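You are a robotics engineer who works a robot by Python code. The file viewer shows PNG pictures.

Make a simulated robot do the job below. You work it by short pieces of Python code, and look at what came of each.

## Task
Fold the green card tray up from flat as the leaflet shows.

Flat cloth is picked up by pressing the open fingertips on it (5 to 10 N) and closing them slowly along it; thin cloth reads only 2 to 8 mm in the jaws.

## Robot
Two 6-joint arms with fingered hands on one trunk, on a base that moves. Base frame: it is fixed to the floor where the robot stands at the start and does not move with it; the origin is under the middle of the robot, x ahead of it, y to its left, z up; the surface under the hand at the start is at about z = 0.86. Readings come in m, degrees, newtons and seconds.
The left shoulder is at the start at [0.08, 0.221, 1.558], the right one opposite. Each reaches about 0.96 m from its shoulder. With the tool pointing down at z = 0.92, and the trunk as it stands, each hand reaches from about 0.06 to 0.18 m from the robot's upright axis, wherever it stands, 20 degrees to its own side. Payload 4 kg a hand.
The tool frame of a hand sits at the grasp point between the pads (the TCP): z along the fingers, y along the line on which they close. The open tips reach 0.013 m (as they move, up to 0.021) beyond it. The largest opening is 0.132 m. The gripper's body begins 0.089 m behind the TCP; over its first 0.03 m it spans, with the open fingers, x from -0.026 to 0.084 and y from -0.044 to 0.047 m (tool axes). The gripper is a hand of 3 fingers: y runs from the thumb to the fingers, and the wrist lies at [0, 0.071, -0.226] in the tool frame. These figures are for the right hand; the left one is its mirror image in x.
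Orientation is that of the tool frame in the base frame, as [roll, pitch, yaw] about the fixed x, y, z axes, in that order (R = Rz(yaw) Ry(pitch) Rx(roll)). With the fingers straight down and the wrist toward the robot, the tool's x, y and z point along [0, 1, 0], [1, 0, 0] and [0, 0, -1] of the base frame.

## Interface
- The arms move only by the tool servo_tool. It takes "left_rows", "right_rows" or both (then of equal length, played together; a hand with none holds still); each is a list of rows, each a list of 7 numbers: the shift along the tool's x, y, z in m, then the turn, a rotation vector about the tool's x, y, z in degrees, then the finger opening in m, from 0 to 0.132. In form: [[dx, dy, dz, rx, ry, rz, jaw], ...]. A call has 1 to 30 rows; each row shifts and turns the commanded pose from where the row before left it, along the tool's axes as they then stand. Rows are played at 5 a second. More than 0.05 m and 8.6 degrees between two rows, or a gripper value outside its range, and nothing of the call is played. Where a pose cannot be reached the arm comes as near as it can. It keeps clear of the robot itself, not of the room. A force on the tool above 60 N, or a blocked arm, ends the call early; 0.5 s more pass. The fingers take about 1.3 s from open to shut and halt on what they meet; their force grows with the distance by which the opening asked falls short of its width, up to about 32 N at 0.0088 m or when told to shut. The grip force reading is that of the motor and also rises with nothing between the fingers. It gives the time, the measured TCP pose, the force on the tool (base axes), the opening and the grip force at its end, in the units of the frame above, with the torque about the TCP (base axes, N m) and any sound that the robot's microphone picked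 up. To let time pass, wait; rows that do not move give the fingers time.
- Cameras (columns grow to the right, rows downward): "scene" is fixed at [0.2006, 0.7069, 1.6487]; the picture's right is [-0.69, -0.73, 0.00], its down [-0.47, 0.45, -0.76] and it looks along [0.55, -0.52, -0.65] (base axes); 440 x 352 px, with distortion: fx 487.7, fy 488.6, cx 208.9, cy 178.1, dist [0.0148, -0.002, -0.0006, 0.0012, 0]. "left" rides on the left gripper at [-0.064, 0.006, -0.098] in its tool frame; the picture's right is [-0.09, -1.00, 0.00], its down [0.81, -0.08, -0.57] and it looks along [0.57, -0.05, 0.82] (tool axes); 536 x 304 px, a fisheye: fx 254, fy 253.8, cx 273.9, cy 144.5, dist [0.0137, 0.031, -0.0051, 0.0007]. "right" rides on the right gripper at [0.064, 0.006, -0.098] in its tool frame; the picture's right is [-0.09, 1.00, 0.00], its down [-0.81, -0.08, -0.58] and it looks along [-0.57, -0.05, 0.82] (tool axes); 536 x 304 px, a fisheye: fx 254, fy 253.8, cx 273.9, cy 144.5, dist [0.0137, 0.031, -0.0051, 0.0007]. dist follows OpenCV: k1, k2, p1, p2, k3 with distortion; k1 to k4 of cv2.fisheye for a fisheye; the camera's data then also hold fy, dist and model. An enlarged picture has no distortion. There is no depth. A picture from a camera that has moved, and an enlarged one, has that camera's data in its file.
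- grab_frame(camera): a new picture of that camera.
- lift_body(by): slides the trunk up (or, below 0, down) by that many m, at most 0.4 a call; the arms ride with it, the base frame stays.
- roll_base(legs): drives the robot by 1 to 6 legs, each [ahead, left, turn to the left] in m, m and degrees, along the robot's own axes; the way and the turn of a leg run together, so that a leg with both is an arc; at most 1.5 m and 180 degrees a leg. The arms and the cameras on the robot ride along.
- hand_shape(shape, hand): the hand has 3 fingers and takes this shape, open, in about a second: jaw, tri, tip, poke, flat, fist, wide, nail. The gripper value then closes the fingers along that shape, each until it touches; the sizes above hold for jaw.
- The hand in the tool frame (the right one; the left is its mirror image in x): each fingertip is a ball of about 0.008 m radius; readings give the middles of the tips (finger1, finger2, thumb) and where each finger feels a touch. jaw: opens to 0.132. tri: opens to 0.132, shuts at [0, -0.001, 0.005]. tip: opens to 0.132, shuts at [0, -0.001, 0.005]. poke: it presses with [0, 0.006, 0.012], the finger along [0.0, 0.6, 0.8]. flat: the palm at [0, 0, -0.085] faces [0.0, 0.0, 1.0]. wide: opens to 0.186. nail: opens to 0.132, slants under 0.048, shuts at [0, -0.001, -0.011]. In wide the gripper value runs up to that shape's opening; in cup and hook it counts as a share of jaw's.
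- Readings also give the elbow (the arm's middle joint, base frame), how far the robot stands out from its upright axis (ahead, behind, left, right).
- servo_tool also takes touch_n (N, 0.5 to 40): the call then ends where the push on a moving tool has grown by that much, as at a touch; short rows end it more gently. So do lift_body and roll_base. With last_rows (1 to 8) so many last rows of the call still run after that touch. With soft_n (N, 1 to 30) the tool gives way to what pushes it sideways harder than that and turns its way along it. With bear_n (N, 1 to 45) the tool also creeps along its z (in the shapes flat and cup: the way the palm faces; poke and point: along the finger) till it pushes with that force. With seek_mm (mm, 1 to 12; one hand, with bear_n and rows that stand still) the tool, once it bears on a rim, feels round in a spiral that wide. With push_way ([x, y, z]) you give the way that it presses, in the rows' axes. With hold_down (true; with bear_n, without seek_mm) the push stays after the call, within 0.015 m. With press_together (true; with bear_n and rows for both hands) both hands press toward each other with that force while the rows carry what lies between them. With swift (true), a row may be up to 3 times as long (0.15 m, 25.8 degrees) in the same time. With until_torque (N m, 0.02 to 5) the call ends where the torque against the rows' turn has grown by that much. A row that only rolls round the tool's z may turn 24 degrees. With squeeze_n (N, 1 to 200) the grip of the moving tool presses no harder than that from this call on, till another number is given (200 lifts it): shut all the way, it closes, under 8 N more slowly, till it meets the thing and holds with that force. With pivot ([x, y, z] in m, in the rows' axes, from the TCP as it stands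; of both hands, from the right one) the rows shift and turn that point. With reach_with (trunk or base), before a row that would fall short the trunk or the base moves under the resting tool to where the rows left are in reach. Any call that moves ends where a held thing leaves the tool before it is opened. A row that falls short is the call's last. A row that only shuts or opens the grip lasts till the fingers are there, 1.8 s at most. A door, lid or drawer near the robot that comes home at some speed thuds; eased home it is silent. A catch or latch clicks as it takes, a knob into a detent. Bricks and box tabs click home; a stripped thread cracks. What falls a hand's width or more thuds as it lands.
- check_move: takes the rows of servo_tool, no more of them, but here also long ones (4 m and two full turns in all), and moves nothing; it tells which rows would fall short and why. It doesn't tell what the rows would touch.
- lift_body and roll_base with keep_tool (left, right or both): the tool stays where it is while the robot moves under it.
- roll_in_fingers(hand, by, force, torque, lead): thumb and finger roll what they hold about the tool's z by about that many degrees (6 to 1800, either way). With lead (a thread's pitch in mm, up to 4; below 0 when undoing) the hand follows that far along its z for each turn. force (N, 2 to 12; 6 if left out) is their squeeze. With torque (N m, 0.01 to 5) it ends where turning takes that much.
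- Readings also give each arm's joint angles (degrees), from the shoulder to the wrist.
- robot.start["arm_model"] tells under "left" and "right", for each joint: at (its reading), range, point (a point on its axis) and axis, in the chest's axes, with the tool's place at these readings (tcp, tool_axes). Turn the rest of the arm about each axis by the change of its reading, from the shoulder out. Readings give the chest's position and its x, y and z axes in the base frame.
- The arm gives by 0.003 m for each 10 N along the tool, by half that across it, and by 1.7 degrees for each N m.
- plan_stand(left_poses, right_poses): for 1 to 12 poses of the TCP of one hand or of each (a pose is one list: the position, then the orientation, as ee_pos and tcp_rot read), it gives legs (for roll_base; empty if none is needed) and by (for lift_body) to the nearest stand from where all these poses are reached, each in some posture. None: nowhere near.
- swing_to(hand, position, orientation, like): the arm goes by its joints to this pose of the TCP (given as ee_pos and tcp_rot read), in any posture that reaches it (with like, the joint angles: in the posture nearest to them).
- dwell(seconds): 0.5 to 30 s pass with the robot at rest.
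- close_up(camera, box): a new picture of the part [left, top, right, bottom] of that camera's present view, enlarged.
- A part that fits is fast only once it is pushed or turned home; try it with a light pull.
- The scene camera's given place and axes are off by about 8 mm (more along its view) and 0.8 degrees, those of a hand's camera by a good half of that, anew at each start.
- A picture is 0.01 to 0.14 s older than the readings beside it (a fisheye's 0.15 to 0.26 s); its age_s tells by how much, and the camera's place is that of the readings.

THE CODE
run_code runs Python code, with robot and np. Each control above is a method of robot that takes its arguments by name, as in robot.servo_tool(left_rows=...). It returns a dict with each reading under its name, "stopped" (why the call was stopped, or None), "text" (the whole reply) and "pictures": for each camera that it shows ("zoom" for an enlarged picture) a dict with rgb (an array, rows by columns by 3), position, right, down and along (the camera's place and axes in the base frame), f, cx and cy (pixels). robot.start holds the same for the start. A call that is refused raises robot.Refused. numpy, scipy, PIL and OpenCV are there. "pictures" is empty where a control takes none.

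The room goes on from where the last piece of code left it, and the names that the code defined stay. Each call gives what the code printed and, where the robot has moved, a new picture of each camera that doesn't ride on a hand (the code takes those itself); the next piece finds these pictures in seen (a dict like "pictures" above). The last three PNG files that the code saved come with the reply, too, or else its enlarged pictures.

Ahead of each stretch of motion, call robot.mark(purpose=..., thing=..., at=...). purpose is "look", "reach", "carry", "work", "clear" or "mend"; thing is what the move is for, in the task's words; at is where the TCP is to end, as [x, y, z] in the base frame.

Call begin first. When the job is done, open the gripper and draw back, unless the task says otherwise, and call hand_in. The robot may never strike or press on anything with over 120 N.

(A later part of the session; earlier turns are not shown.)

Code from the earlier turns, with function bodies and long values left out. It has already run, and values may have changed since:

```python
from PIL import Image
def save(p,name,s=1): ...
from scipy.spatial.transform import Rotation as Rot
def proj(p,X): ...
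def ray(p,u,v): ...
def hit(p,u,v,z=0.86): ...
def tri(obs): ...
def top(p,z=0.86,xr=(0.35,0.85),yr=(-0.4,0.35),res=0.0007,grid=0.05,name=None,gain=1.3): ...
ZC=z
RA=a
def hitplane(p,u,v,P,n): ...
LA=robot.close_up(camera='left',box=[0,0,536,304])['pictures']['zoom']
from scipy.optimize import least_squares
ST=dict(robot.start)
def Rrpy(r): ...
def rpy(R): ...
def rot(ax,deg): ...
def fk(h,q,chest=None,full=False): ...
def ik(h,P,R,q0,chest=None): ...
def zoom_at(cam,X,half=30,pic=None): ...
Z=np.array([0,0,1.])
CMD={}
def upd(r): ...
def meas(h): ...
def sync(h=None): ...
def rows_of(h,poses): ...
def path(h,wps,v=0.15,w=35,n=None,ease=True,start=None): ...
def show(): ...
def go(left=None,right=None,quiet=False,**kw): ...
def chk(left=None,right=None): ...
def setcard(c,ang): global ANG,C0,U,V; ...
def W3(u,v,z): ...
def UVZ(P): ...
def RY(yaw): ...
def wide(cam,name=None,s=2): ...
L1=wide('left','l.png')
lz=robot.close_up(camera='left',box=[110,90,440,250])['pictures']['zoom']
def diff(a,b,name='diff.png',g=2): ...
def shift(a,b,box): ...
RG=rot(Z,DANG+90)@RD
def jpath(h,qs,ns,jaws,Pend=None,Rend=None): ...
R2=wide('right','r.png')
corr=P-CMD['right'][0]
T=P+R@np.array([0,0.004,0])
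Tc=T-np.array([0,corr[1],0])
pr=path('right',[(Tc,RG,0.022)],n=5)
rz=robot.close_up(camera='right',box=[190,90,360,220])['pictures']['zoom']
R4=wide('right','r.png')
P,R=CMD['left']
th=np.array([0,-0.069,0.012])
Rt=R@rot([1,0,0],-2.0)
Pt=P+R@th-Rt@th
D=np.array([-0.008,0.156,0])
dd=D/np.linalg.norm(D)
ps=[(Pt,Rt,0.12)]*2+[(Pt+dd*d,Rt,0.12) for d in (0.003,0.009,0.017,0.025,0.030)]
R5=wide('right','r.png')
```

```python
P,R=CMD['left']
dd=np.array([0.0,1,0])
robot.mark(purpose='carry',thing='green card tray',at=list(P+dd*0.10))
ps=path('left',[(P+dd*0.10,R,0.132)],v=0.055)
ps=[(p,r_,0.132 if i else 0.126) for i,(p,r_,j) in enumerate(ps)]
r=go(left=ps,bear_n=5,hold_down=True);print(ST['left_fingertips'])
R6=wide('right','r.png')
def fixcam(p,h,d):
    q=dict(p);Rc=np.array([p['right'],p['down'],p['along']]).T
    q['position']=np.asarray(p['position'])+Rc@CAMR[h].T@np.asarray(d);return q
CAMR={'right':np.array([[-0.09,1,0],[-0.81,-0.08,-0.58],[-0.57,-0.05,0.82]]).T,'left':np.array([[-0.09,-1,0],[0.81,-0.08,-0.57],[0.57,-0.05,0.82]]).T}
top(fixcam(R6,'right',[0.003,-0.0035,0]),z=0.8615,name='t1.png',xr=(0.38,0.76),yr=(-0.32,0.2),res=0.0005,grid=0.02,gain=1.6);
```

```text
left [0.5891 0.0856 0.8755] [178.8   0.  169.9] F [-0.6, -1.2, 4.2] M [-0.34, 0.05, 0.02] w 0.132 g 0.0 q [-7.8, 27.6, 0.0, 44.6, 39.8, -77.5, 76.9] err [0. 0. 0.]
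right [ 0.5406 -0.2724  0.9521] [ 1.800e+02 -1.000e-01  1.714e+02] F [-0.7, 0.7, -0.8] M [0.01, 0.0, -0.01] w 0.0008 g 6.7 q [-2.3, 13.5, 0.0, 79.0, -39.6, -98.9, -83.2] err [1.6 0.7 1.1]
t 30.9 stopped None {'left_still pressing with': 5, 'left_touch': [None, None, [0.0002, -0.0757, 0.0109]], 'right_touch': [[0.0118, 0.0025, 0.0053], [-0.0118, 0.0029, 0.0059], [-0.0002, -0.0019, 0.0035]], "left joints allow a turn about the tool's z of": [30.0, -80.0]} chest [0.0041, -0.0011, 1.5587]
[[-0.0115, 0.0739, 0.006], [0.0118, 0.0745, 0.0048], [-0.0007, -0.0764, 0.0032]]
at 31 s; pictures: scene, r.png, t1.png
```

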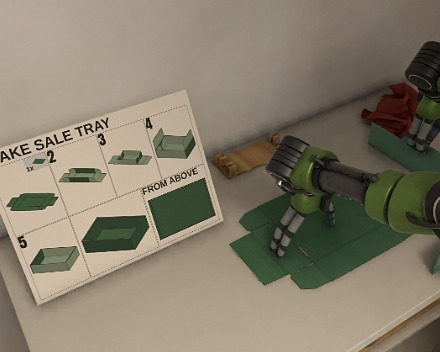

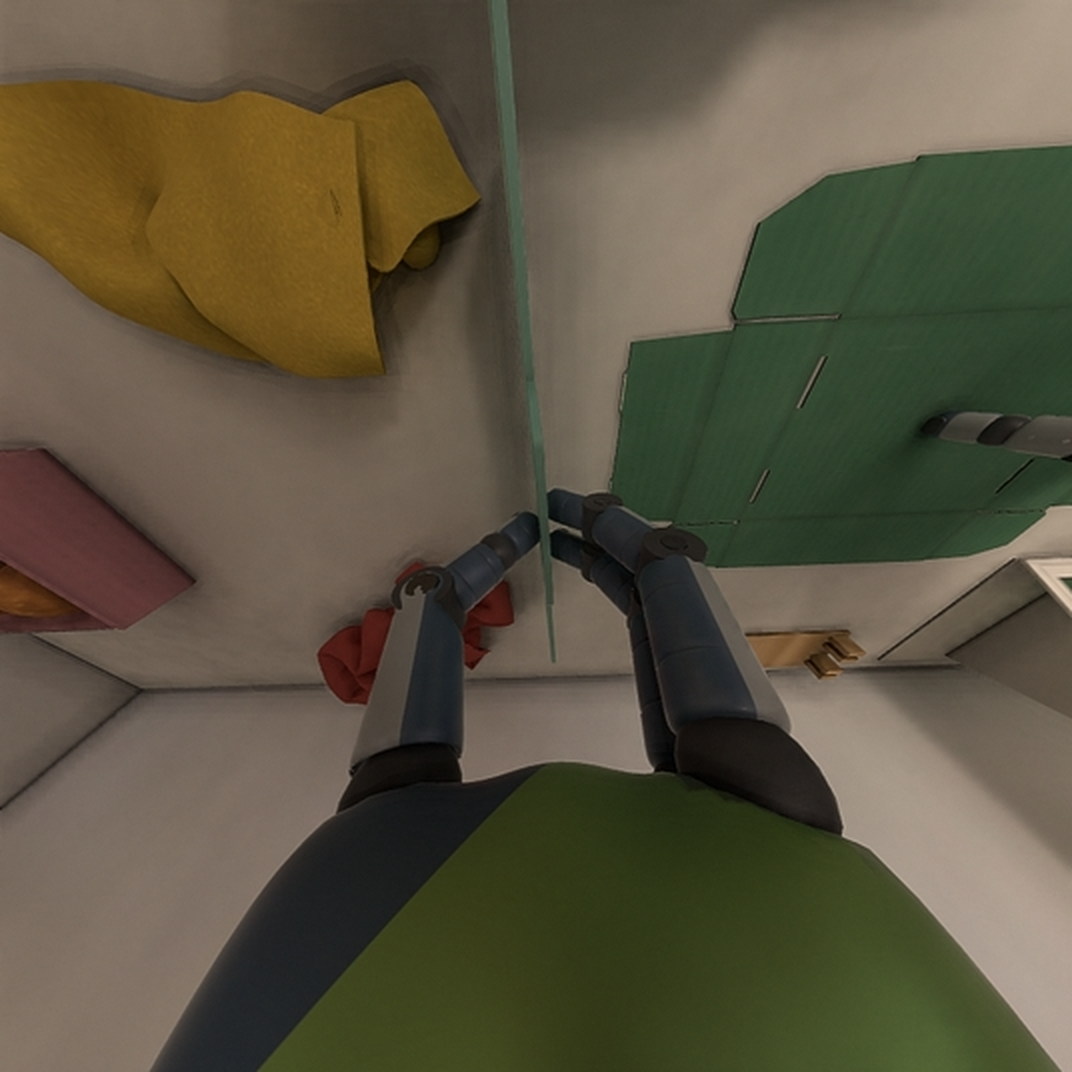

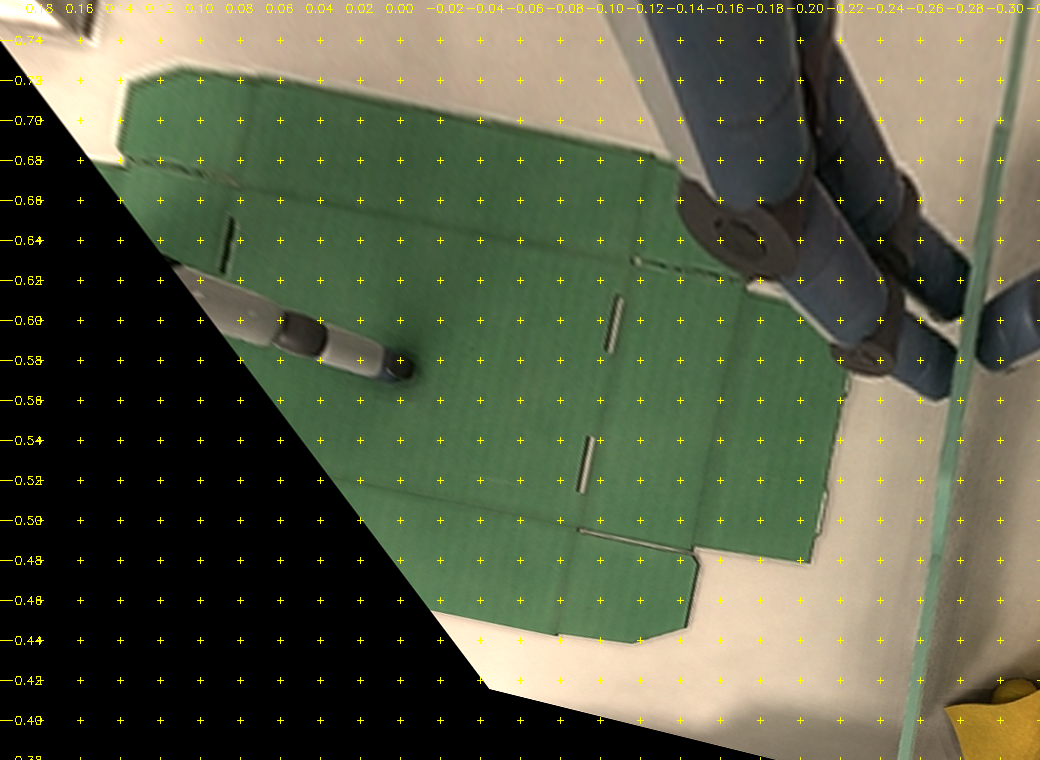

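```python
P,R=CMD['left']
D=np.array([0.012,0.112,0])
robot.mark(purpose='carry',thing='green card tray',at=list(P+D))
r=go(left=path('left',[(P+D,R,0.132)],v=0.07),bear_n=5,hold_down=True)
P,R=CMD['right']
Rn=R@rot([1,0,0],-3.5)
T=P-Z*0.0075
robot.mark(purpose='carry',thing='divider, back on the table',at=list(T))
ps=path('right',[(P-Z*0.002,Rn,0.0)],n=3)+[(P-Z*d,Rn,0.0) for d in (0.004,0.0055,0.0067,0.0075,0.0075,0.0075,0.0075)]
r=go(right=ps)
rz=robot.close_up(camera='right',box=[190,90,360,220])['pictures']['zoom'];save(rz,'rz.png',2)
R7=wide('right','r.png')
```

```text
left [0.6008 0.1987 0.8738] [178.7   0.  169.9] F [0.6, -1.0, 4.4] M [-0.32, 0.06, -0.04] w 0.132 g 0.0 q [4.5, 30.0, 0.0, 40.8, 37.4, -83.6, 66.7] err [0. 0. 0.]
right [ 0.5406 -0.272   0.9522] [ 1.800e+02 -1.000e-01  1.714e+02] F [0.3, 0.1, -0.1] M [-0.01, 0.02, 0.0] w 0.0008 g 7.6 q [-2.3, 13.5, 0.0, 79.0, -39.6, -98.9, -83.2] err [1.6 1.1 1.2]
t 33.7 stopped None {'left_still pressing with': 5, 'left_touch': [None, None, [-0.0003, -0.0758, 0.0114]], 'right_touch': [[0.0123, 0.0021, 0.0052], [-0.011, 0.0017, 0.0049], [-0.0001, -0.0017, 0.0037]], "left joints allow a turn about the tool's z of": [20.0, -90.0]} chest [0.0042, -0.0005, 1.5588]
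left [0.6006 0.1982 0.8736] [178.8   0.  169.9] F [0.4, -1.7, 5.4] M [-0.35, 0.07, 0.0] w 0.132 g 0.2 q [4.5, 30.1, 0.0, 40.6, 37.5, -83.6, 66.6] err [-0.2 -0.5 -0.2]
right [ 0.5377 -0.272   0.945 ] [1.764e+02 1.000e-01 1.714e+02] F [0.2, -0.4, -1.3] M [0.01, -0.03, -0.01] w 0.0008 g 7.2 q [-0.6, 12.9, 0.0, 79.2, -36.1, -97.0, -83.7] err [-1.3  1.1  1.5]
t 35.8 stopped None {'left_mean force': [-0.28, -1.13, 4.99], 'left_still pressing with': 5, 'left_touch': [None, None, [-0.0002, -0.0744, 0.0114]], 'right_mean force': [0.04, 0.0, -0.55], 'right_touch': [[0.0124, 0.0025, 0.0053], [-0.0117, 0.0021, 0.0056], [-0.0001, -0.0018, 0.0038]], "right joints allow a turn about the tool's z of": [30.0, -80.0]} chest [0.004, -0.0006, 1.5587]
at 36 s; pictures: scene, rz.png, r.png
```

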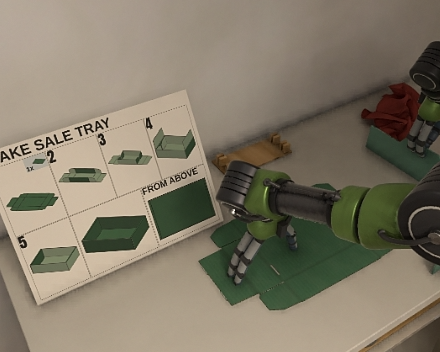

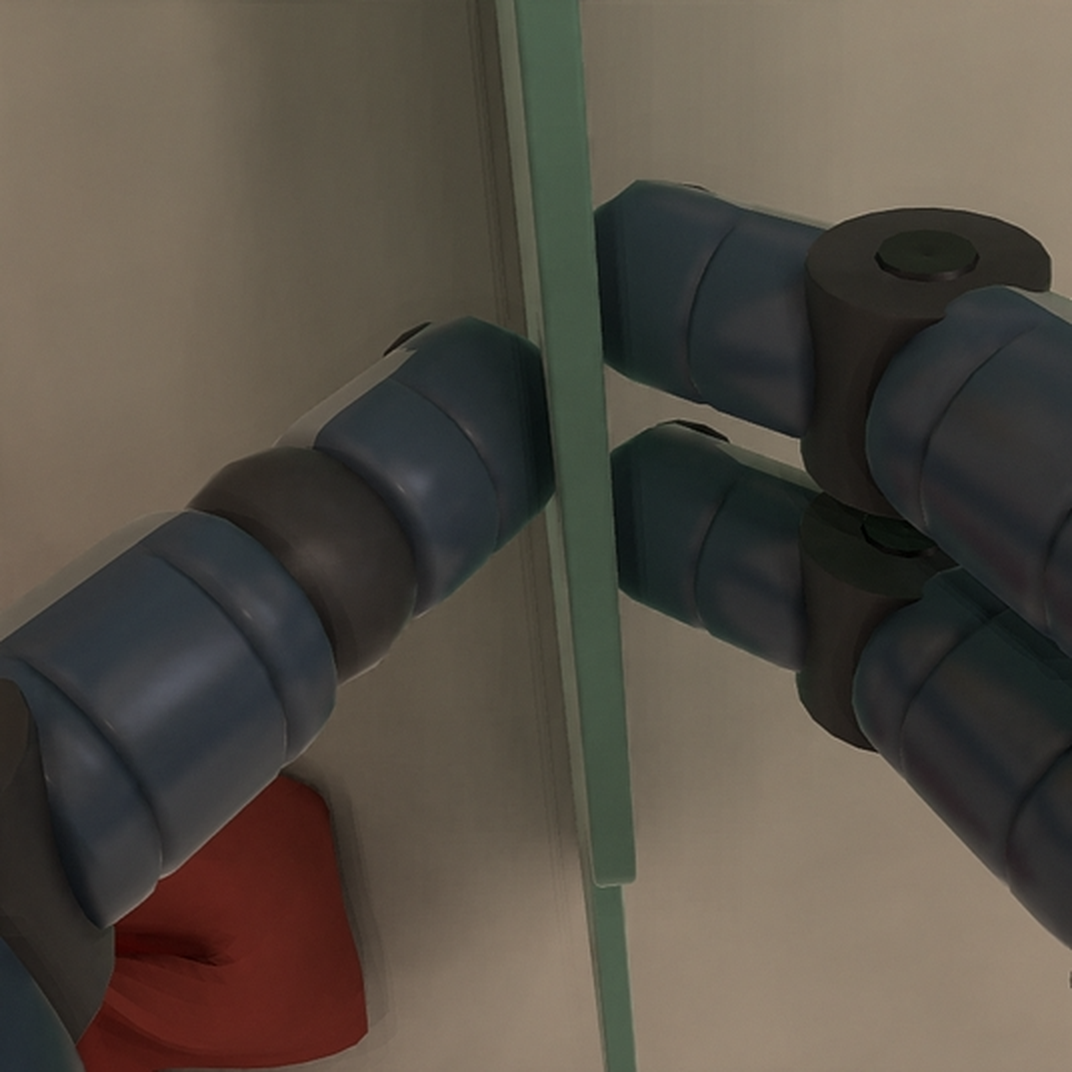

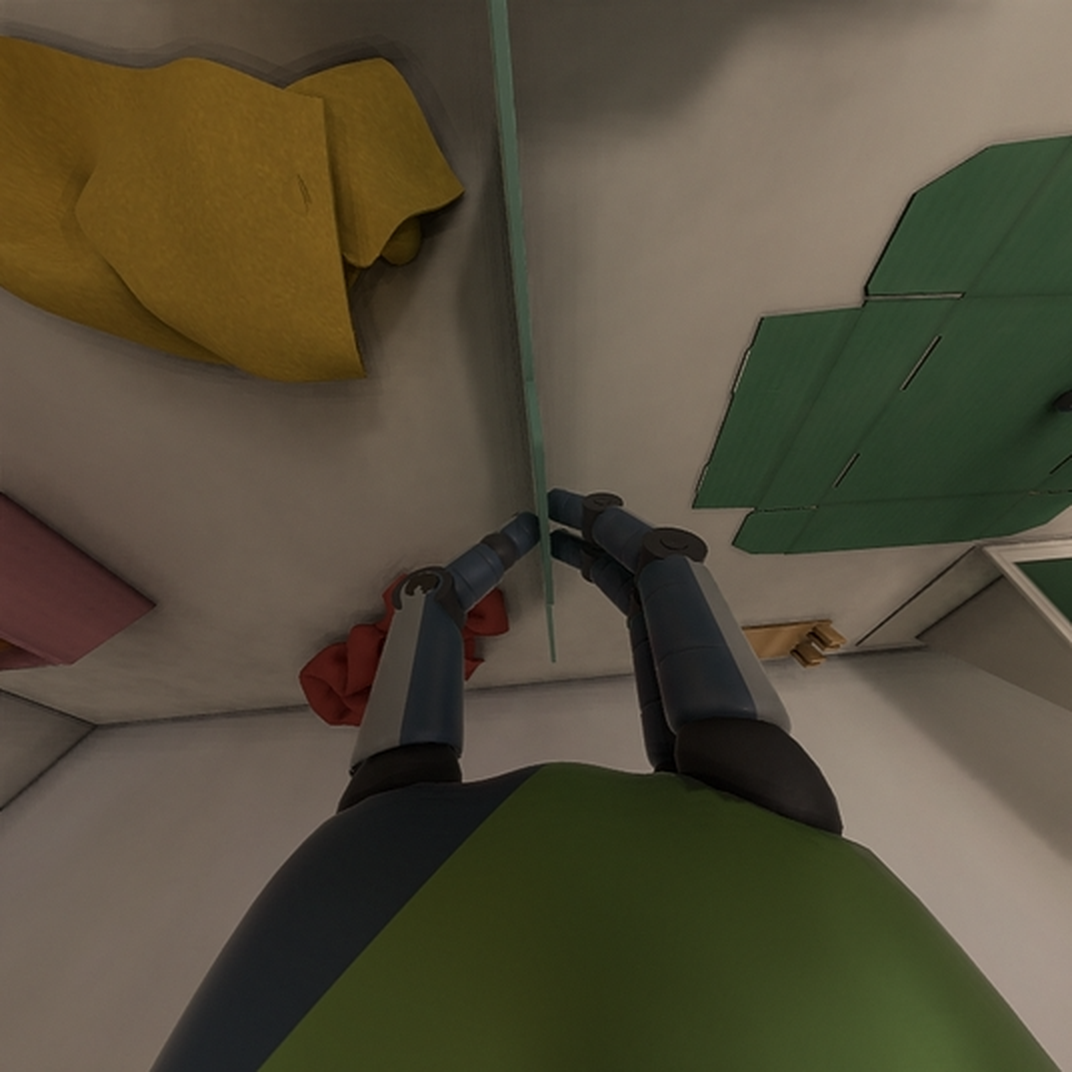

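```python
P,R=CMD['right'];Rn=R@rot([1,0,0],0.7)
r=go(right=[(P-Z*0.0006,Rn,0.0),(P-Z*0.0013,Rn,0.0)]+[(P-Z*0.0013,Rn,0.0)]*4)
rz=robot.close_up(camera='right',box=[190,90,360,220])['pictures']['zoom'];save(rz,'rz0.png',2)
if r['right_mean force'][2]>-0.15:
    P,R=CMD['right']
    robot.mark(purpose='clear',thing='divider, back on the table',at=list(P))
    r=go(right=[(P,R,0.0035),(P,R,0.007),(P,R,0.0105),(P,R,0.0105)]);print(ST['right_fingertips'])
    robot.dwell(seconds=0.5)
    rz=robot.close_up(camera='right',box=[190,90,360,220])['pictures']['zoom'];save(rz,'rz.png',2)
```

```text
left [0.6006 0.1982 0.8736] [178.8   0.  169.9] F [-0.5, -1.1, 5.9] M [-0.38, 0.06, 0.02] w 0.132 g 0.0 q [4.5, 30.1, 0.0, 40.5, 37.5, -83.6, 66.6] err [-0.2 -0.5 -0.2]
right [ 0.5385 -0.2724  0.9447] [177.1   0.2 171.4] F [0.3, -0.5, 0.7] M [0.02, 0.04, 0.02] w 0.001 g 7.5 q [-1.0, 12.9, 0.0, 78.9, -36.8, -97.0, -83.2] err [-0.5  0.7  2.5]
t 37.1 stopped None {'left_mean force': [-0.25, -0.95, 5.0], 'left_still pressing with': 5, 'left_touch': [None, None, [0.0004, -0.0752, 0.011]], 'right_mean force': [0.5, -0.09, 0.4], 'right_touch': [[0.0114, 0.0025, 0.0054], [-0.0114, 0.0019, 0.005], [0.0, -0.0014, 0.004]], "right joints allow a turn about the tool's z of": [30.0, -80.0]} chest [0.0039, -0.0005, 1.5588]
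left [0.6007 0.1987 0.8736] [178.8   0.  169.9] F [-0.3, 0.6, 5.0] M [-0.37, 0.04, 0.0] w 0.1319 g 0.0 q [4.5, 30.1, 0.0, 40.6, 37.5, -83.6, 66.6] err [-0.1  0.  -0.2]
right [ 0.5392 -0.2712  0.9435] [177.1   0.2 171.4] F [1.3, -0.3, -0.4] M [-0.01, 0.02, 0.01] w 0.0102 g 0.1 q [-0.9, 13.0, 0.0, 78.7, -36.8, -96.8, -83.2] err [0.2 1.9 1.3]
t 39.3 stopped None {'left_mean force': [-0.03, -0.76, 4.95], 'left_still pressing with': 5, 'left_touch': [None, None, [0.0008, -0.0751, 0.0108]], 'right_mean force': [0.04, 0.04, 0.27], "right joints allow a turn about the tool's z of": [30.0, -80.0]} chest [0.0037, -0.0, 1.5578]
[[0.0123, 0.0137, 0.0055], [-0.0121, 0.0135, 0.005], [-0.0005, -0.0143, 0.0039]]
at 40 s; pictures: scene, rz0.png, rz.png
```

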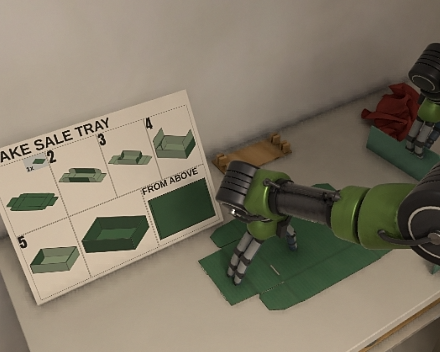

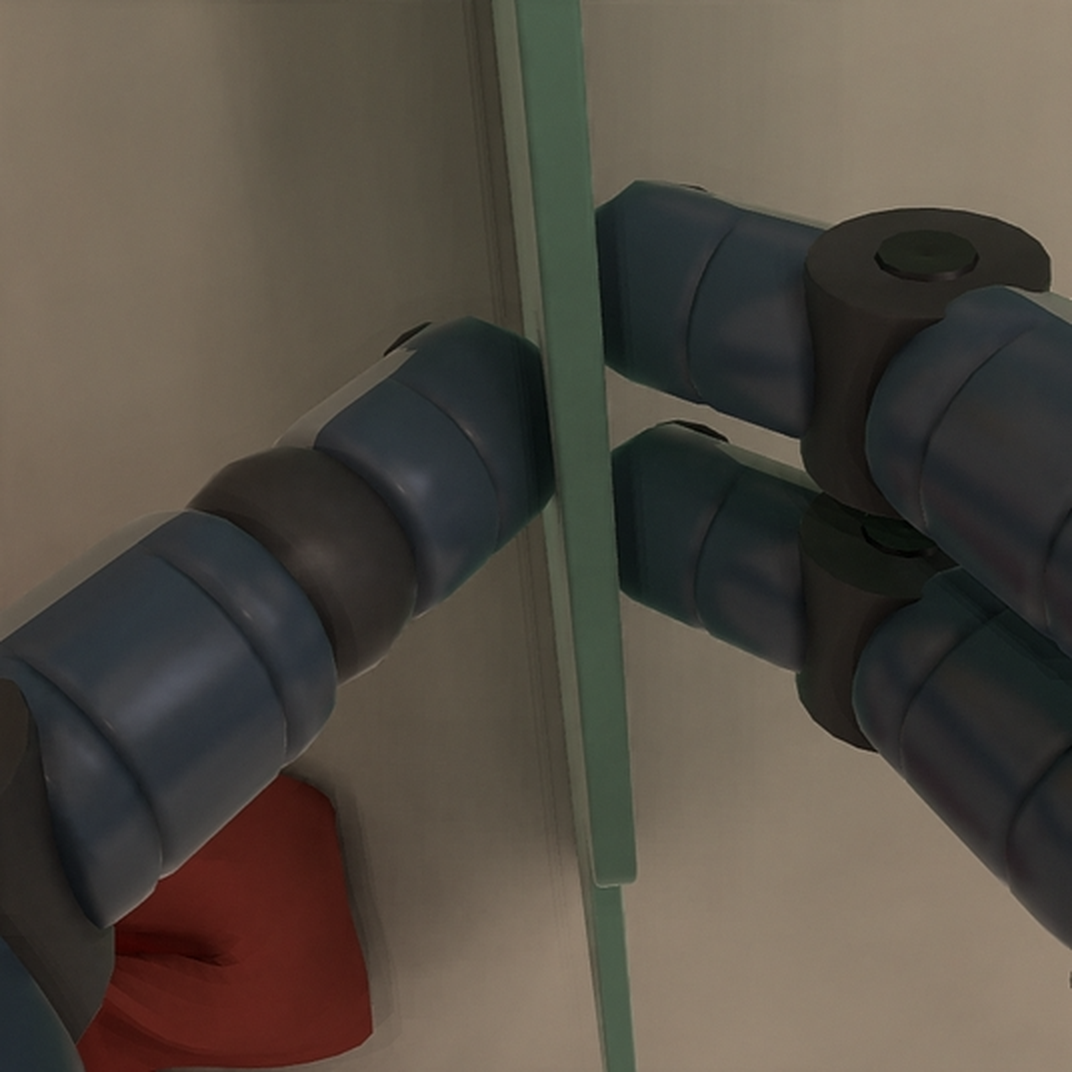

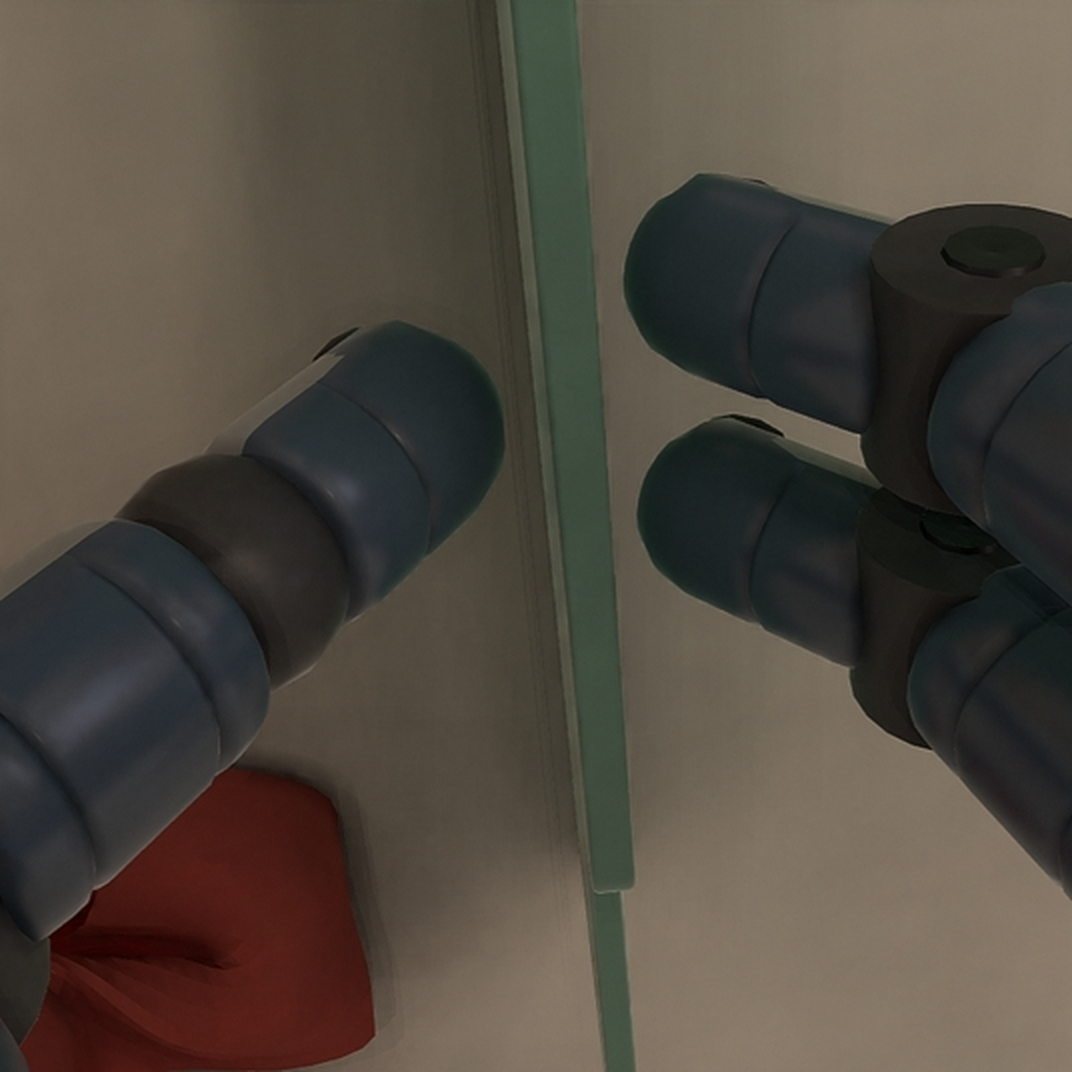

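```python
R8=wide('right');L8=wide('left')
S8=robot.close_up(camera='scene',box=[190,165,410,330])['pictures']['zoom']
top(fixcam(R8,'right',[0.003,-0.0035,0]),z=0.8615,name='t1.png',xr=(0.42,0.76),yr=(-0.2,0.32),res=0.0005,grid=0.02,gain=1.6)
top(L8,z=0.8615,name='t2.png',xr=(0.42,0.76),yr=(-0.2,0.32),res=0.0005,grid=0.02,gain=1.8)
top(S8,z=0.8615,name='t3.png',xr=(0.42,0.76),yr=(-0.2,0.32),res=0.0005,grid=0.02,gain=1.6);
```

```text
at 40 s; pictures: t1.png, t2.png, t3.png
```

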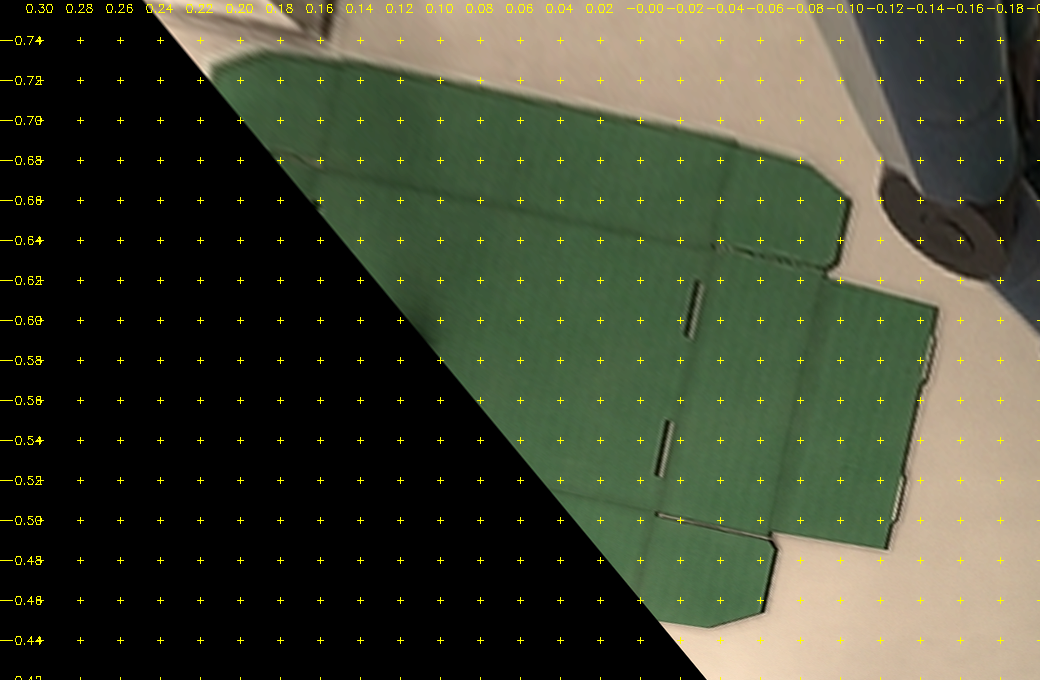

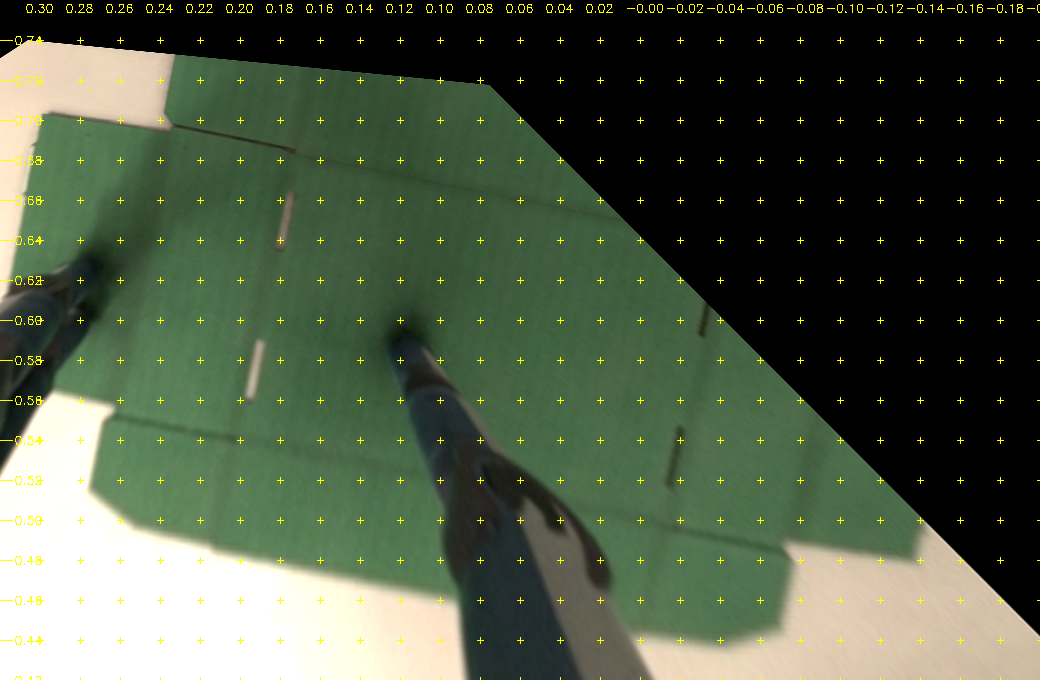

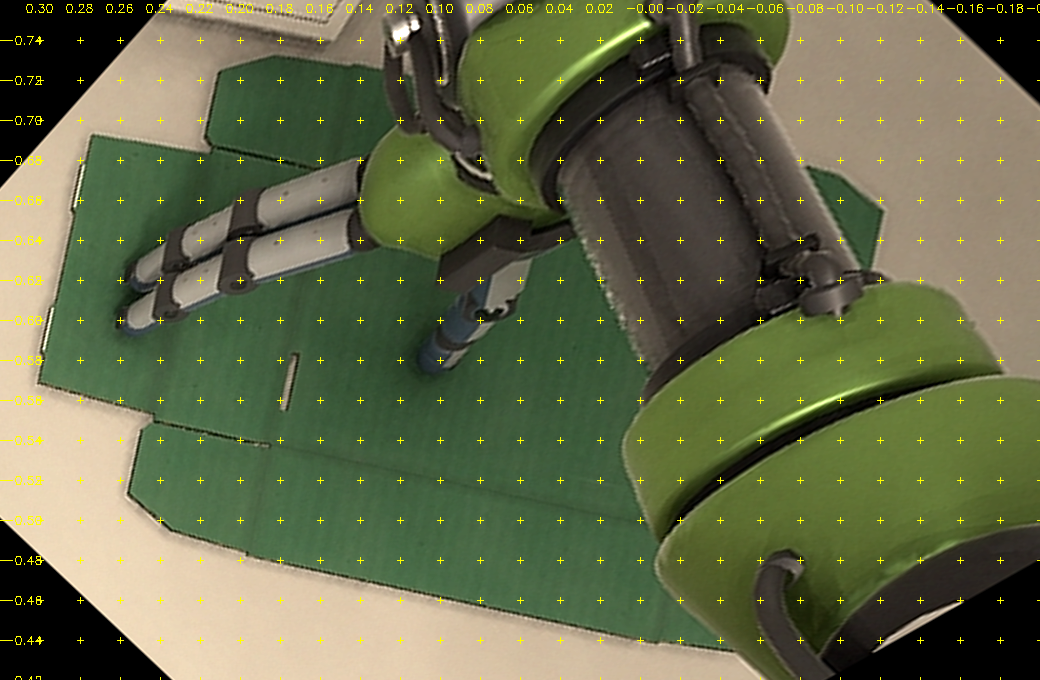

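```python
# features: name,(su,sv),pixel in the rectified view
OBS=[
 (RA,'right',0,(0.862,0.73,-0.03,0.0003),[('slit',-1,1,526,316),('slit',-1,-1,442,766),('so',-1,1,507,374),('si',-1,1,490,470),('si',-1,-1,461,609),('so',-1,-1,446,704),('wc',-1,1,559,138),('wc',-1,-1,408,945),('eB',-1,1,685,172),('eA',-1,1,756,231),('eB',-1,-1,538,959),('eA',-1,-1,627,929),('root',-1,1,718,363),('root',-1,-1,635,793)]),
 (R2,'right',0,(0.8615,0.76,0.05,0.0004),[('slit',-1,-1,519,650),('si',-1,-1,534,533),('so',-1,-1,522,603),('wc',-1,-1,494,784),('eB',-1,-1,588,792),('eA',-1,-1,657,771),('ie',-1,-1,811,688),('ie',-1,1,869,380),('root',-1,-1,663,669),('si',1,-1,46,441),('so',1,-1,34,511),('slit',1,-1,17,555)]),
 (L1,'left',0,(0.862,0.76,0.18,0.0004),[('slit',1,1,396,218),('slit',-1,1,933,314),('so',1,1,394,266),('si',1,1,380,342),('so',-1,1,918,362),('si',-1,1,905,437),('si',-1,-1,879,549),('so',-1,-1,869,623),('wc',1,1,421,73),('eB',1,1,321,65),('eA',1,1,248,88),('ie',1,1,85,180),('wc',1,-1,306,714),('root',-1,-1,1017,689)]),
 (LA,'left',0,(0.86,0.8,0.3,0.0004),[('ie',1,1,413,273),('ie',1,-1,355,599),('root',1,1,569,290),('root',1,-1,507,635),('eA',1,-1,476,741),('eB',1,-1,537,788),('wc',1,-1,634,817),('eA',1,1,577,183)]),
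 (ZC,'scene',0,(0.86,0.85,0.35,0.0007),[('so',1,1,500,294),('si',1,1,492,335),('si',1,-1,480,397),('so',1,-1,472,438),('slit',1,-1,463,463),('slit',1,1,500,267),('ie',1,1,329,244),('eA',1,-1,362,500),('eB',1,-1,394,526),('wc',1,-1,447,541),('wc',-1,-1,742,598)]),
 (R8,'rightf',1,(0.8615,0.76,0.32,0.0005),[('slit',-1,-1,656,514),('si',-1,-1,670,420),('so',-1,-1,659,477),('so',-1,1,700,282),('si',-1,1,688,338),('ie',-1,-1,887,549),('ie',-1,1,937,308),('eA',-1,-1,763,612),('eB',-1,-1,710,627),('eA',-1,1,850,202),('eB',-1,1,808,165),('wc',-1,1,737,143)]),
 (L8,'left',1,(0.8615,0.76,0.32,0.0005),[('slit',1,1,295,151),('slit',1,-1,237,440),('so',1,1,291,192),('si',1,1,280,250),('si',1,-1,261,340),('so',1,-1,250,399),('si',-1,-1,681,427),('so',-1,-1,669,488),('ie',1,1,43,113),('eA',1,-1,90,491),('eB',1,-1,134,526),('wc',1,-1,211,549),('ie',-1,-1,914,560),('eA',-1,-1,780,629),('eB',-1,-1,729,646)]),
 (S8,'scene',1,(0.8615,0.76,0.32,0.0005),[('si',1,-1,296,353),('so',1,-1,284,410),('slit',1,-1,270,445),('ie',1,1,92,135),('ie',1,-1,39,383),('eA',1,-1,128,494),('eB',1,-1,171,530),('wc',1,-1,246,553),('wc',-1,-1,657,643),('eA',1,1,219,73),('eB',1,1,275,56),('eA',-1,1,884,212),('eB',-1,1,843,175)]),
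]
data=[]
for p,cam,k,(z,x1,y1,res),pts in OBS:
    pp=fixcam(p,'right',[0.003,-0.0035,0]) if cam=='rightf' else p
    for nm,su,sv,cx,cy in pts:
        data.append((p,cam.rstrip('f') if cam=='rightf' else cam,k,nm,su,sv,proj(pp,[x1-cy*res,y1-cx*res,z])[0]))
NM=['slit','so','si','wc','eA','eB','root','ie']
d0=np.array([[.102,.068],[.099,.05],[.099,.022],[.103,.123],[.166,.104],[.143,.119],[.162,.066],[.22,.063]])
def applycal(p,c):
    q=dict(p);Rc=np.array([p['right'],p['down'],p['along']]).T
    q['position']=np.asarray(p['position'])+Rc@c[:3];Rc=Rc@Rot.from_rotvec(c[3:]).as_matrix()
    q['right'],q['down'],q['along']=Rc.T;return q
CI={'right':0,'left':1,'scene':2}
def unpack(x): return x[:18].reshape(3,6),x[18:24].reshape(2,3),x[24:40].reshape(8,2),x[40:48],x[48]
def resid(x):
    cal,ps,dm,hz,zc=unpack(x);out=[]
    for p,cam,k,nm,su,sv,uv in data:
        a=ps[k,2];v=np.array([np.cos(a),np.sin(a),0]);u=np.cross(Z,v);i=NM.index(nm)
        X=np.array([ps[k,0],ps[k,1],zc+hz[i]])+u*su*dm[i,0]+v*sv*dm[i,1]
        q=applycal(p,cal[CI[cam]]);out+=list((hit(q,uv[0],uv[1],X[2])-X)[:2]/0.0008)
    sg=np.array([[.003]*3+[.007]*3]*2+[[.008]*3+[.014]*3])
    out+=list((cal/sg).ravel());out+=list(hz/np.array([1e-5,1e-5,1e-5,.003,.003,.003,.003,.003]));out.append((zc-0.8615)/0.0007)
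    return np.array(out)
x0=np.r_[np.zeros(18),0.5833,-0.0714,np.radians(-10.4),0.59,0.08,np.radians(-11.5),d0.ravel(),np.zeros(8),0.8615]
s=least_squares(resid,x0,loss='soft_l1',x_scale=0.001)
cal,ps_,dm,hz,zc=unpack(s.x)
print('cal mm/deg',np.c_[cal[:,:3]*1000,np.degrees(cal[:,3:])].round(2))
print('poses',ps_[:,:2].round(4),np.degrees(ps_[:,2]).round(2),'zc',zc)
for n_,d_,h_ in zip(NM,dm,hz): print(n_,(d_*1000).round(1),round(h_*1000,1))
print('rms',np.sqrt(np.mean(s.fun[:2*len(data)]**2))*0.8)
CAL={k:cal[i] for k,i in CI.items()}
q=applycal(rz,CAL['right']);P,R=meas('right')
print(proj(q,[P+R@np.array(t) for t in ST['right_fingertips']])*2)
```

```text
cal mm/deg [[-5.48 -1.66 -3.89  0.03  0.45  0.13]
 [ 0.18 -2.84  6.52 -0.49 -0.22  0.27]
 [-7.74  0.32 -1.99 -0.25 -0.57 -0.01]]
poses [[ 0.5829 -0.0695]
 [ 0.5918  0.0857]] [-10.61 -11.86] zc 0.8615752636572273
slit [104.3  69.5] 0.0
so [101.7  50.8] 0.0
si [101.5  21.7] -0.0
wc [104.1 125. ] -0.6
eA [168.  107.7] -0.5
eB [143.3 120.9] -0.0
root [163.4  66.4] -0.1
ie [223.3  63. ] -0.6
rms 0.5228850522523824
[[755.65583446 264.128808  ]
 [754.76198517 516.83172375]
 [420.0327082  439.2415274 ]]
at 40 s; pictures: none, as the robot has not moved
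```

```python
P,R=meas('right')
TIPS=[(rz,'right',P+R@np.array(t),np.array(uv)/2) for t,uv in zip([(0.012,0.0135,0.005),(-0.012,0.0135,0.005),(0,-0.0143,0.004)],[(729,275),(731,510),(407,420)])]
Pl=np.array([0.5969,-0.0207,0.8972]);Rl=Rrpy([-180,0.1,169.5])
TIPS+=[(lz,'left',Pl+Rl@np.array(t),np.array(uv)/2) for t,uv in zip([(-0.012,0.0275,0.005),(0.012,0.0275,0.005),(0,-0.0265,0.0035)],[(358,351),(366,466),(680,435)])]
def resid2(x):
    o=list(resid(x));cal=unpack(x)[0]
    for p,cam,X,uv in TIPS:
        q=applycal(p,cal[CI[cam]]);o+=list((proj(q,X)[0]-uv)/p['f']*0.12/(0.0005 if cam=='right' else 0.001))
    return np.array(o)
s=least_squares(resid2,s.x,loss='soft_l1',x_scale=0.001)
cal,ps_,dm,hz,zc=unpack(s.x)
print('cal mm/deg',np.c_[cal[:,:3]*1000,np.degrees(cal[:,3:])].round(2))
print('poses',ps_[:,:2].round(4),np.degrees(ps_[:,2]).round(2),'zc',zc,s.fun[-12:].round(1))
for n_,d_,h_ in zip(NM,dm,hz): print(n_,(d_*1000).round(1),round(h_*1000,1))
CAL={k:cal[i] for k,i in CI.items()}
setcard(ps_[1,:2],np.degrees(ps_[1,2]))
print('left thumb',UVZ(meas('left')[0]+meas('left')[1]@np.array([0,-0.075,0.012])))
def chest(dz): return (np.array(ST['chest position'])+[0,0,dz],np.array(ST['chest axes']).T)
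qr=[-29,4,0,76,-25,-47,-130]
for dz in (-0.06,-0.1,-0.14):
    print('dz',dz)
    for nm,h,P,R,q0 in [('far','right',W3(-0.03,0.11,0.0),rot(U,7)@RY(180),qr),('far top','right',W3(-0.03,0.02,0.05),rot(U,7)@RY(180),qr),('near','right',W3(-0.03,-0.11,0.0),rot(U,-7)@RY(180),qr),('Rend','right',W3(-0.21,0,0.0),RY(90),[-2,14,0,82,-40,-102,-86]),('Rend top','right',W3(-0.1,0,0.12),RY(90),[-2,14,0,82,-40,-102,-86]),('hold','left',meas('left')[0],meas('left')[1],ST['left_joint angles']),('Lend','left',W3(0.21,0,0),RY(90),ST['left_joint angles']),('Lend top','left',W3(0.1,0,0.12),RY(90),ST['left_joint angles']),('Lear','left',W3(0.15,0,0.03),RY(180),[0,20,0,60,25,-50,130]),('Lear-','left',W3(0.15,0,0.03),RY(-180),[0,20,0,60,-25,-50,-130])]:
        q,e=ik(h,P,R,q0,chest(dz));print('  ',nm,q.round(0),round(e,1))
```

```text
cal mm/deg [[-4.41 -1.62 -4.51 -0.06  0.31  0.08]
 [ 0.3  -3.04  6.08 -0.56 -0.25  0.26]
 [-6.94  0.12 -1.92 -0.24 -0.61  0.01]]
poses [[ 0.5832 -0.0695]
 [ 0.592   0.0857]] [-10.6  -11.85] zc 0.8618514873047667 [ 2.2 -1.   2.3  0.5  0.6  1.7  0.8 -1.2  0.8 -0.2  0.7  0.1]
slit [104.1  69.5] 0.0
so [101.6  50.8] 0.0
si [101.4  21.7] -0.0
wc [104. 125.] -0.5
eA [167.9 107.7] -0.3
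eB [143.2 120.9] 0.1
root [163.3  66.4] 0.1
ie [223.  63.] -0.5
left thumb [ 3.77164256e-02 -1.24226539e-02  3.19503071e-05]
dz -0.06
   far [ -25.   51.    0.   12.  -33.  -36. -121.] 22.1
   far top [ -30.   30.    0.   58.  -24.  -64. -132.] 0.0
   near [ -46.   10.    0.   76.  -43.  -65. -110.] 0.0
   Rend [ -19.   23.    0.   60.  -34. -103.  -61.] 0.0
   Rend top [ -28.   32.    0.   63.  -34. -115.  -62.] 22.5
   hold [  5.  26.   0.  57.  37. -94.  74.] 0.0
   Lend [ 14.  45.   0.  22.  35. -87.  56.] 0.0
   Lend top [   3.   27.    0.   73.   41. -107.   85.] 0.0
   Lear [  3.  15.   0.  76.  12. -53. 161.] 0.0
   Lear- [  -4.   14.    0.   77.  -11.  -49. -172.] 56.4
dz -0.1
   far [ -25.   54.    0.   12.  -29.  -41. -125.] 6.1
   far top [ -30.   29.    0.   66.  -23.  -71. -135.] 0.0
   near [ -46.    9.    0.   84.  -41.  -70. -115.] 0.0
   Rend [ -19.   21.    0.   69.  -36. -110.  -65.] 0.0
   Rend top [ -28.   30.    0.   71.  -36. -115.  -67.] 44.5
   hold [   5.   25.    0.   66.   38. -100.   79.] 0.0
   Lend [ 14.  37.   0.  42.  36. -98.  64.] 0.0
   Lend top [   3.   28.    0.   78.   42. -112.   89.] 0.0
   Lear [  3.  15.   0.  83.  11. -60. 163.] 0.0
   Lear- [  -4.   13.    0.   84.  -10.  -56. -172.] 59.7
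dz -0.14
   far [ -25.   47.    0.   32.  -23.  -54. -134.] 0.0
   far top [ -30.   30.    0.   72.  -22.  -77. -138.] 0.0
   near [ -46.    9.    0.   91.  -40.  -75. -120.] 0.0
   Rend [ -19.   21.    0.   76.  -37. -115.  -70.] 0.2
   Rend top [ -28.   28.    0.   80.  -39. -115.  -72.] 63.9
   hold [   5.   25.    0.   73.   39. -105.   83.] 0.0
   Lend [  14.   35.    0.   53.   37. -105.   69.] 0.0
   Lend top [   3.   29.    0.   83.   44. -115.   94.] 6.0
   Lear [  3.  15.   0.  89.  11. -66. 164.] 0.0
   Lear- [  -4.   14.    0.   90.   -9.  -62. -172.] 62.7
at 40 s; pictures: none, as the robot has not moved
```

```python
def cam(name,box=None):
    box=box or ([0,0,536,304] if name!='scene' else [180,150,420,342])
    return applycal(robot.close_up(camera=name,box=box)['pictures']['zoom'],CAL[name])
def savep(p,name,s=2,g=1.5):
    im=Image.fromarray(np.clip(np.asarray(p['rgb'])*g,0,255).astype(np.uint8));im.resize((int(im.width*s),int(im.height*s)),Image.LANCZOS).save(name)
P,R=CMD['right']
RF=rot(U,7)@RY(180)
print('lean',RF[:,2]@V)
T=W3(-0.04,0.085,0.17)
up=[(P,R,0.022),(P+Z*0.006,R,0.036),(P+Z*0.02,R,0.05),(P+Z*0.04,R,0.065)]
pr=up+path('right',[(P+np.array([0.01,0.04,0.068]),RY(102),0.09),(T,RF,0.132)],start=up[-1],v=0.16,w=36)
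print(len(pr));c_=chk(right=pr)
```

```text
lean -0.12186934340514748
19
every row is in reach
right fingertips at the last pose, as now bent (base frame): [[0.651, 0.021, 1.028], [0.656, 0.044, 1.028], [0.68, 0.027, 1.025]]
at 40 s; pictures: scene
```

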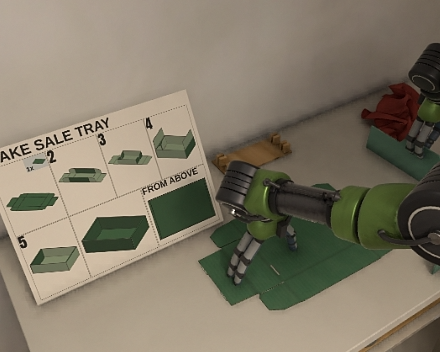

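```python
robot.mark(purpose='clear',thing='divider, back on the table',at=list(up[-1][0]))
r=go(right=pr[:5],squeeze_n=200,quiet=True) if False else None
robot.mark(purpose='reach',thing='far long wall of the green card tray',at=list(W3(-0.04,0.11,0.01)))
r=go(right=pr,squeeze_n=200)
r=robot.hand_shape(shape='nail',hand='right');upd(r);print(r['right_fingertips'],r['right_width'])
r=robot.lift_body(by=-0.12,keep_tool='left');upd(r);sync();show()
R9=cam('right');savep(R9,'r.png')
S9=cam('scene',[200,50,440,300]);savep(S9,'s.png',2.5)
```

```text
left [0.6005 0.1988 0.8739] [ 1.788e+02 -1.000e-01  1.700e+02] F [0.0, -1.5, 6.1] M [-0.41, 0.06, 0.02] w 0.132 g 0.0 q [4.6, 30.0, 0.0, 40.6, 37.5, -83.6, 66.5] err [-0.3  0.1  0.1]
right [0.6657 0.0281 1.0295] [ 1.729e+02  1.000e-01 -1.020e+02] F [0.5, 0.8, -0.1] M [-0.01, 0.01, 0.0] w 0.1302 g 0.0 q [-25.4, 36.9, 0.0, 56.7, -20.9, -67.6, -139.0] err [-1.3 -1.  -0.5]
t 45.1 stopped None {'left_still pressing with': 5, 'left_touch': [None, None, [-0.0006, -0.0755, 0.0112]], "right joints allow a turn about the tool's z of": [50.0, -20.0]} chest [0.0042, 0.0007, 1.5582]
[[0.0119, 0.0744, 0.0054], [-0.0119, 0.0736, 0.0055], [0.0003, -0.0749, 0.004]] 0.1302
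left [0.6004 0.1987 0.8741] [1.785e+02 1.000e-01 1.699e+02] F [0.0, 0.0, 3.7] M [-0.29, 0.0, -0.01] w 0.1309 g 0.0 q [4.5, 23.9, 0.0, 71.0, 38.1, -102.8, 81.5] err [0. 0. 0.]
right [0.6663 0.0283 0.9105] [ 1.729e+02  1.000e-01 -1.020e+02] F [-0.2, -0.2, 0.2] M [0.0, 0.03, -0.01] w 0.1302 g 0.2 q [-25.4, 36.9, 0.0, 56.5, -20.9, -67.4, -138.9] err [0. 0. 0.]
t 48.6 stopped None {'left_still pressing with': 5, 'left_touch': [None, None, [-0.0007, -0.075, 0.0113]]} chest [0.0046, 0.0019, 1.4396]
at 49 s; pictures: scene, r.png, s.png
```

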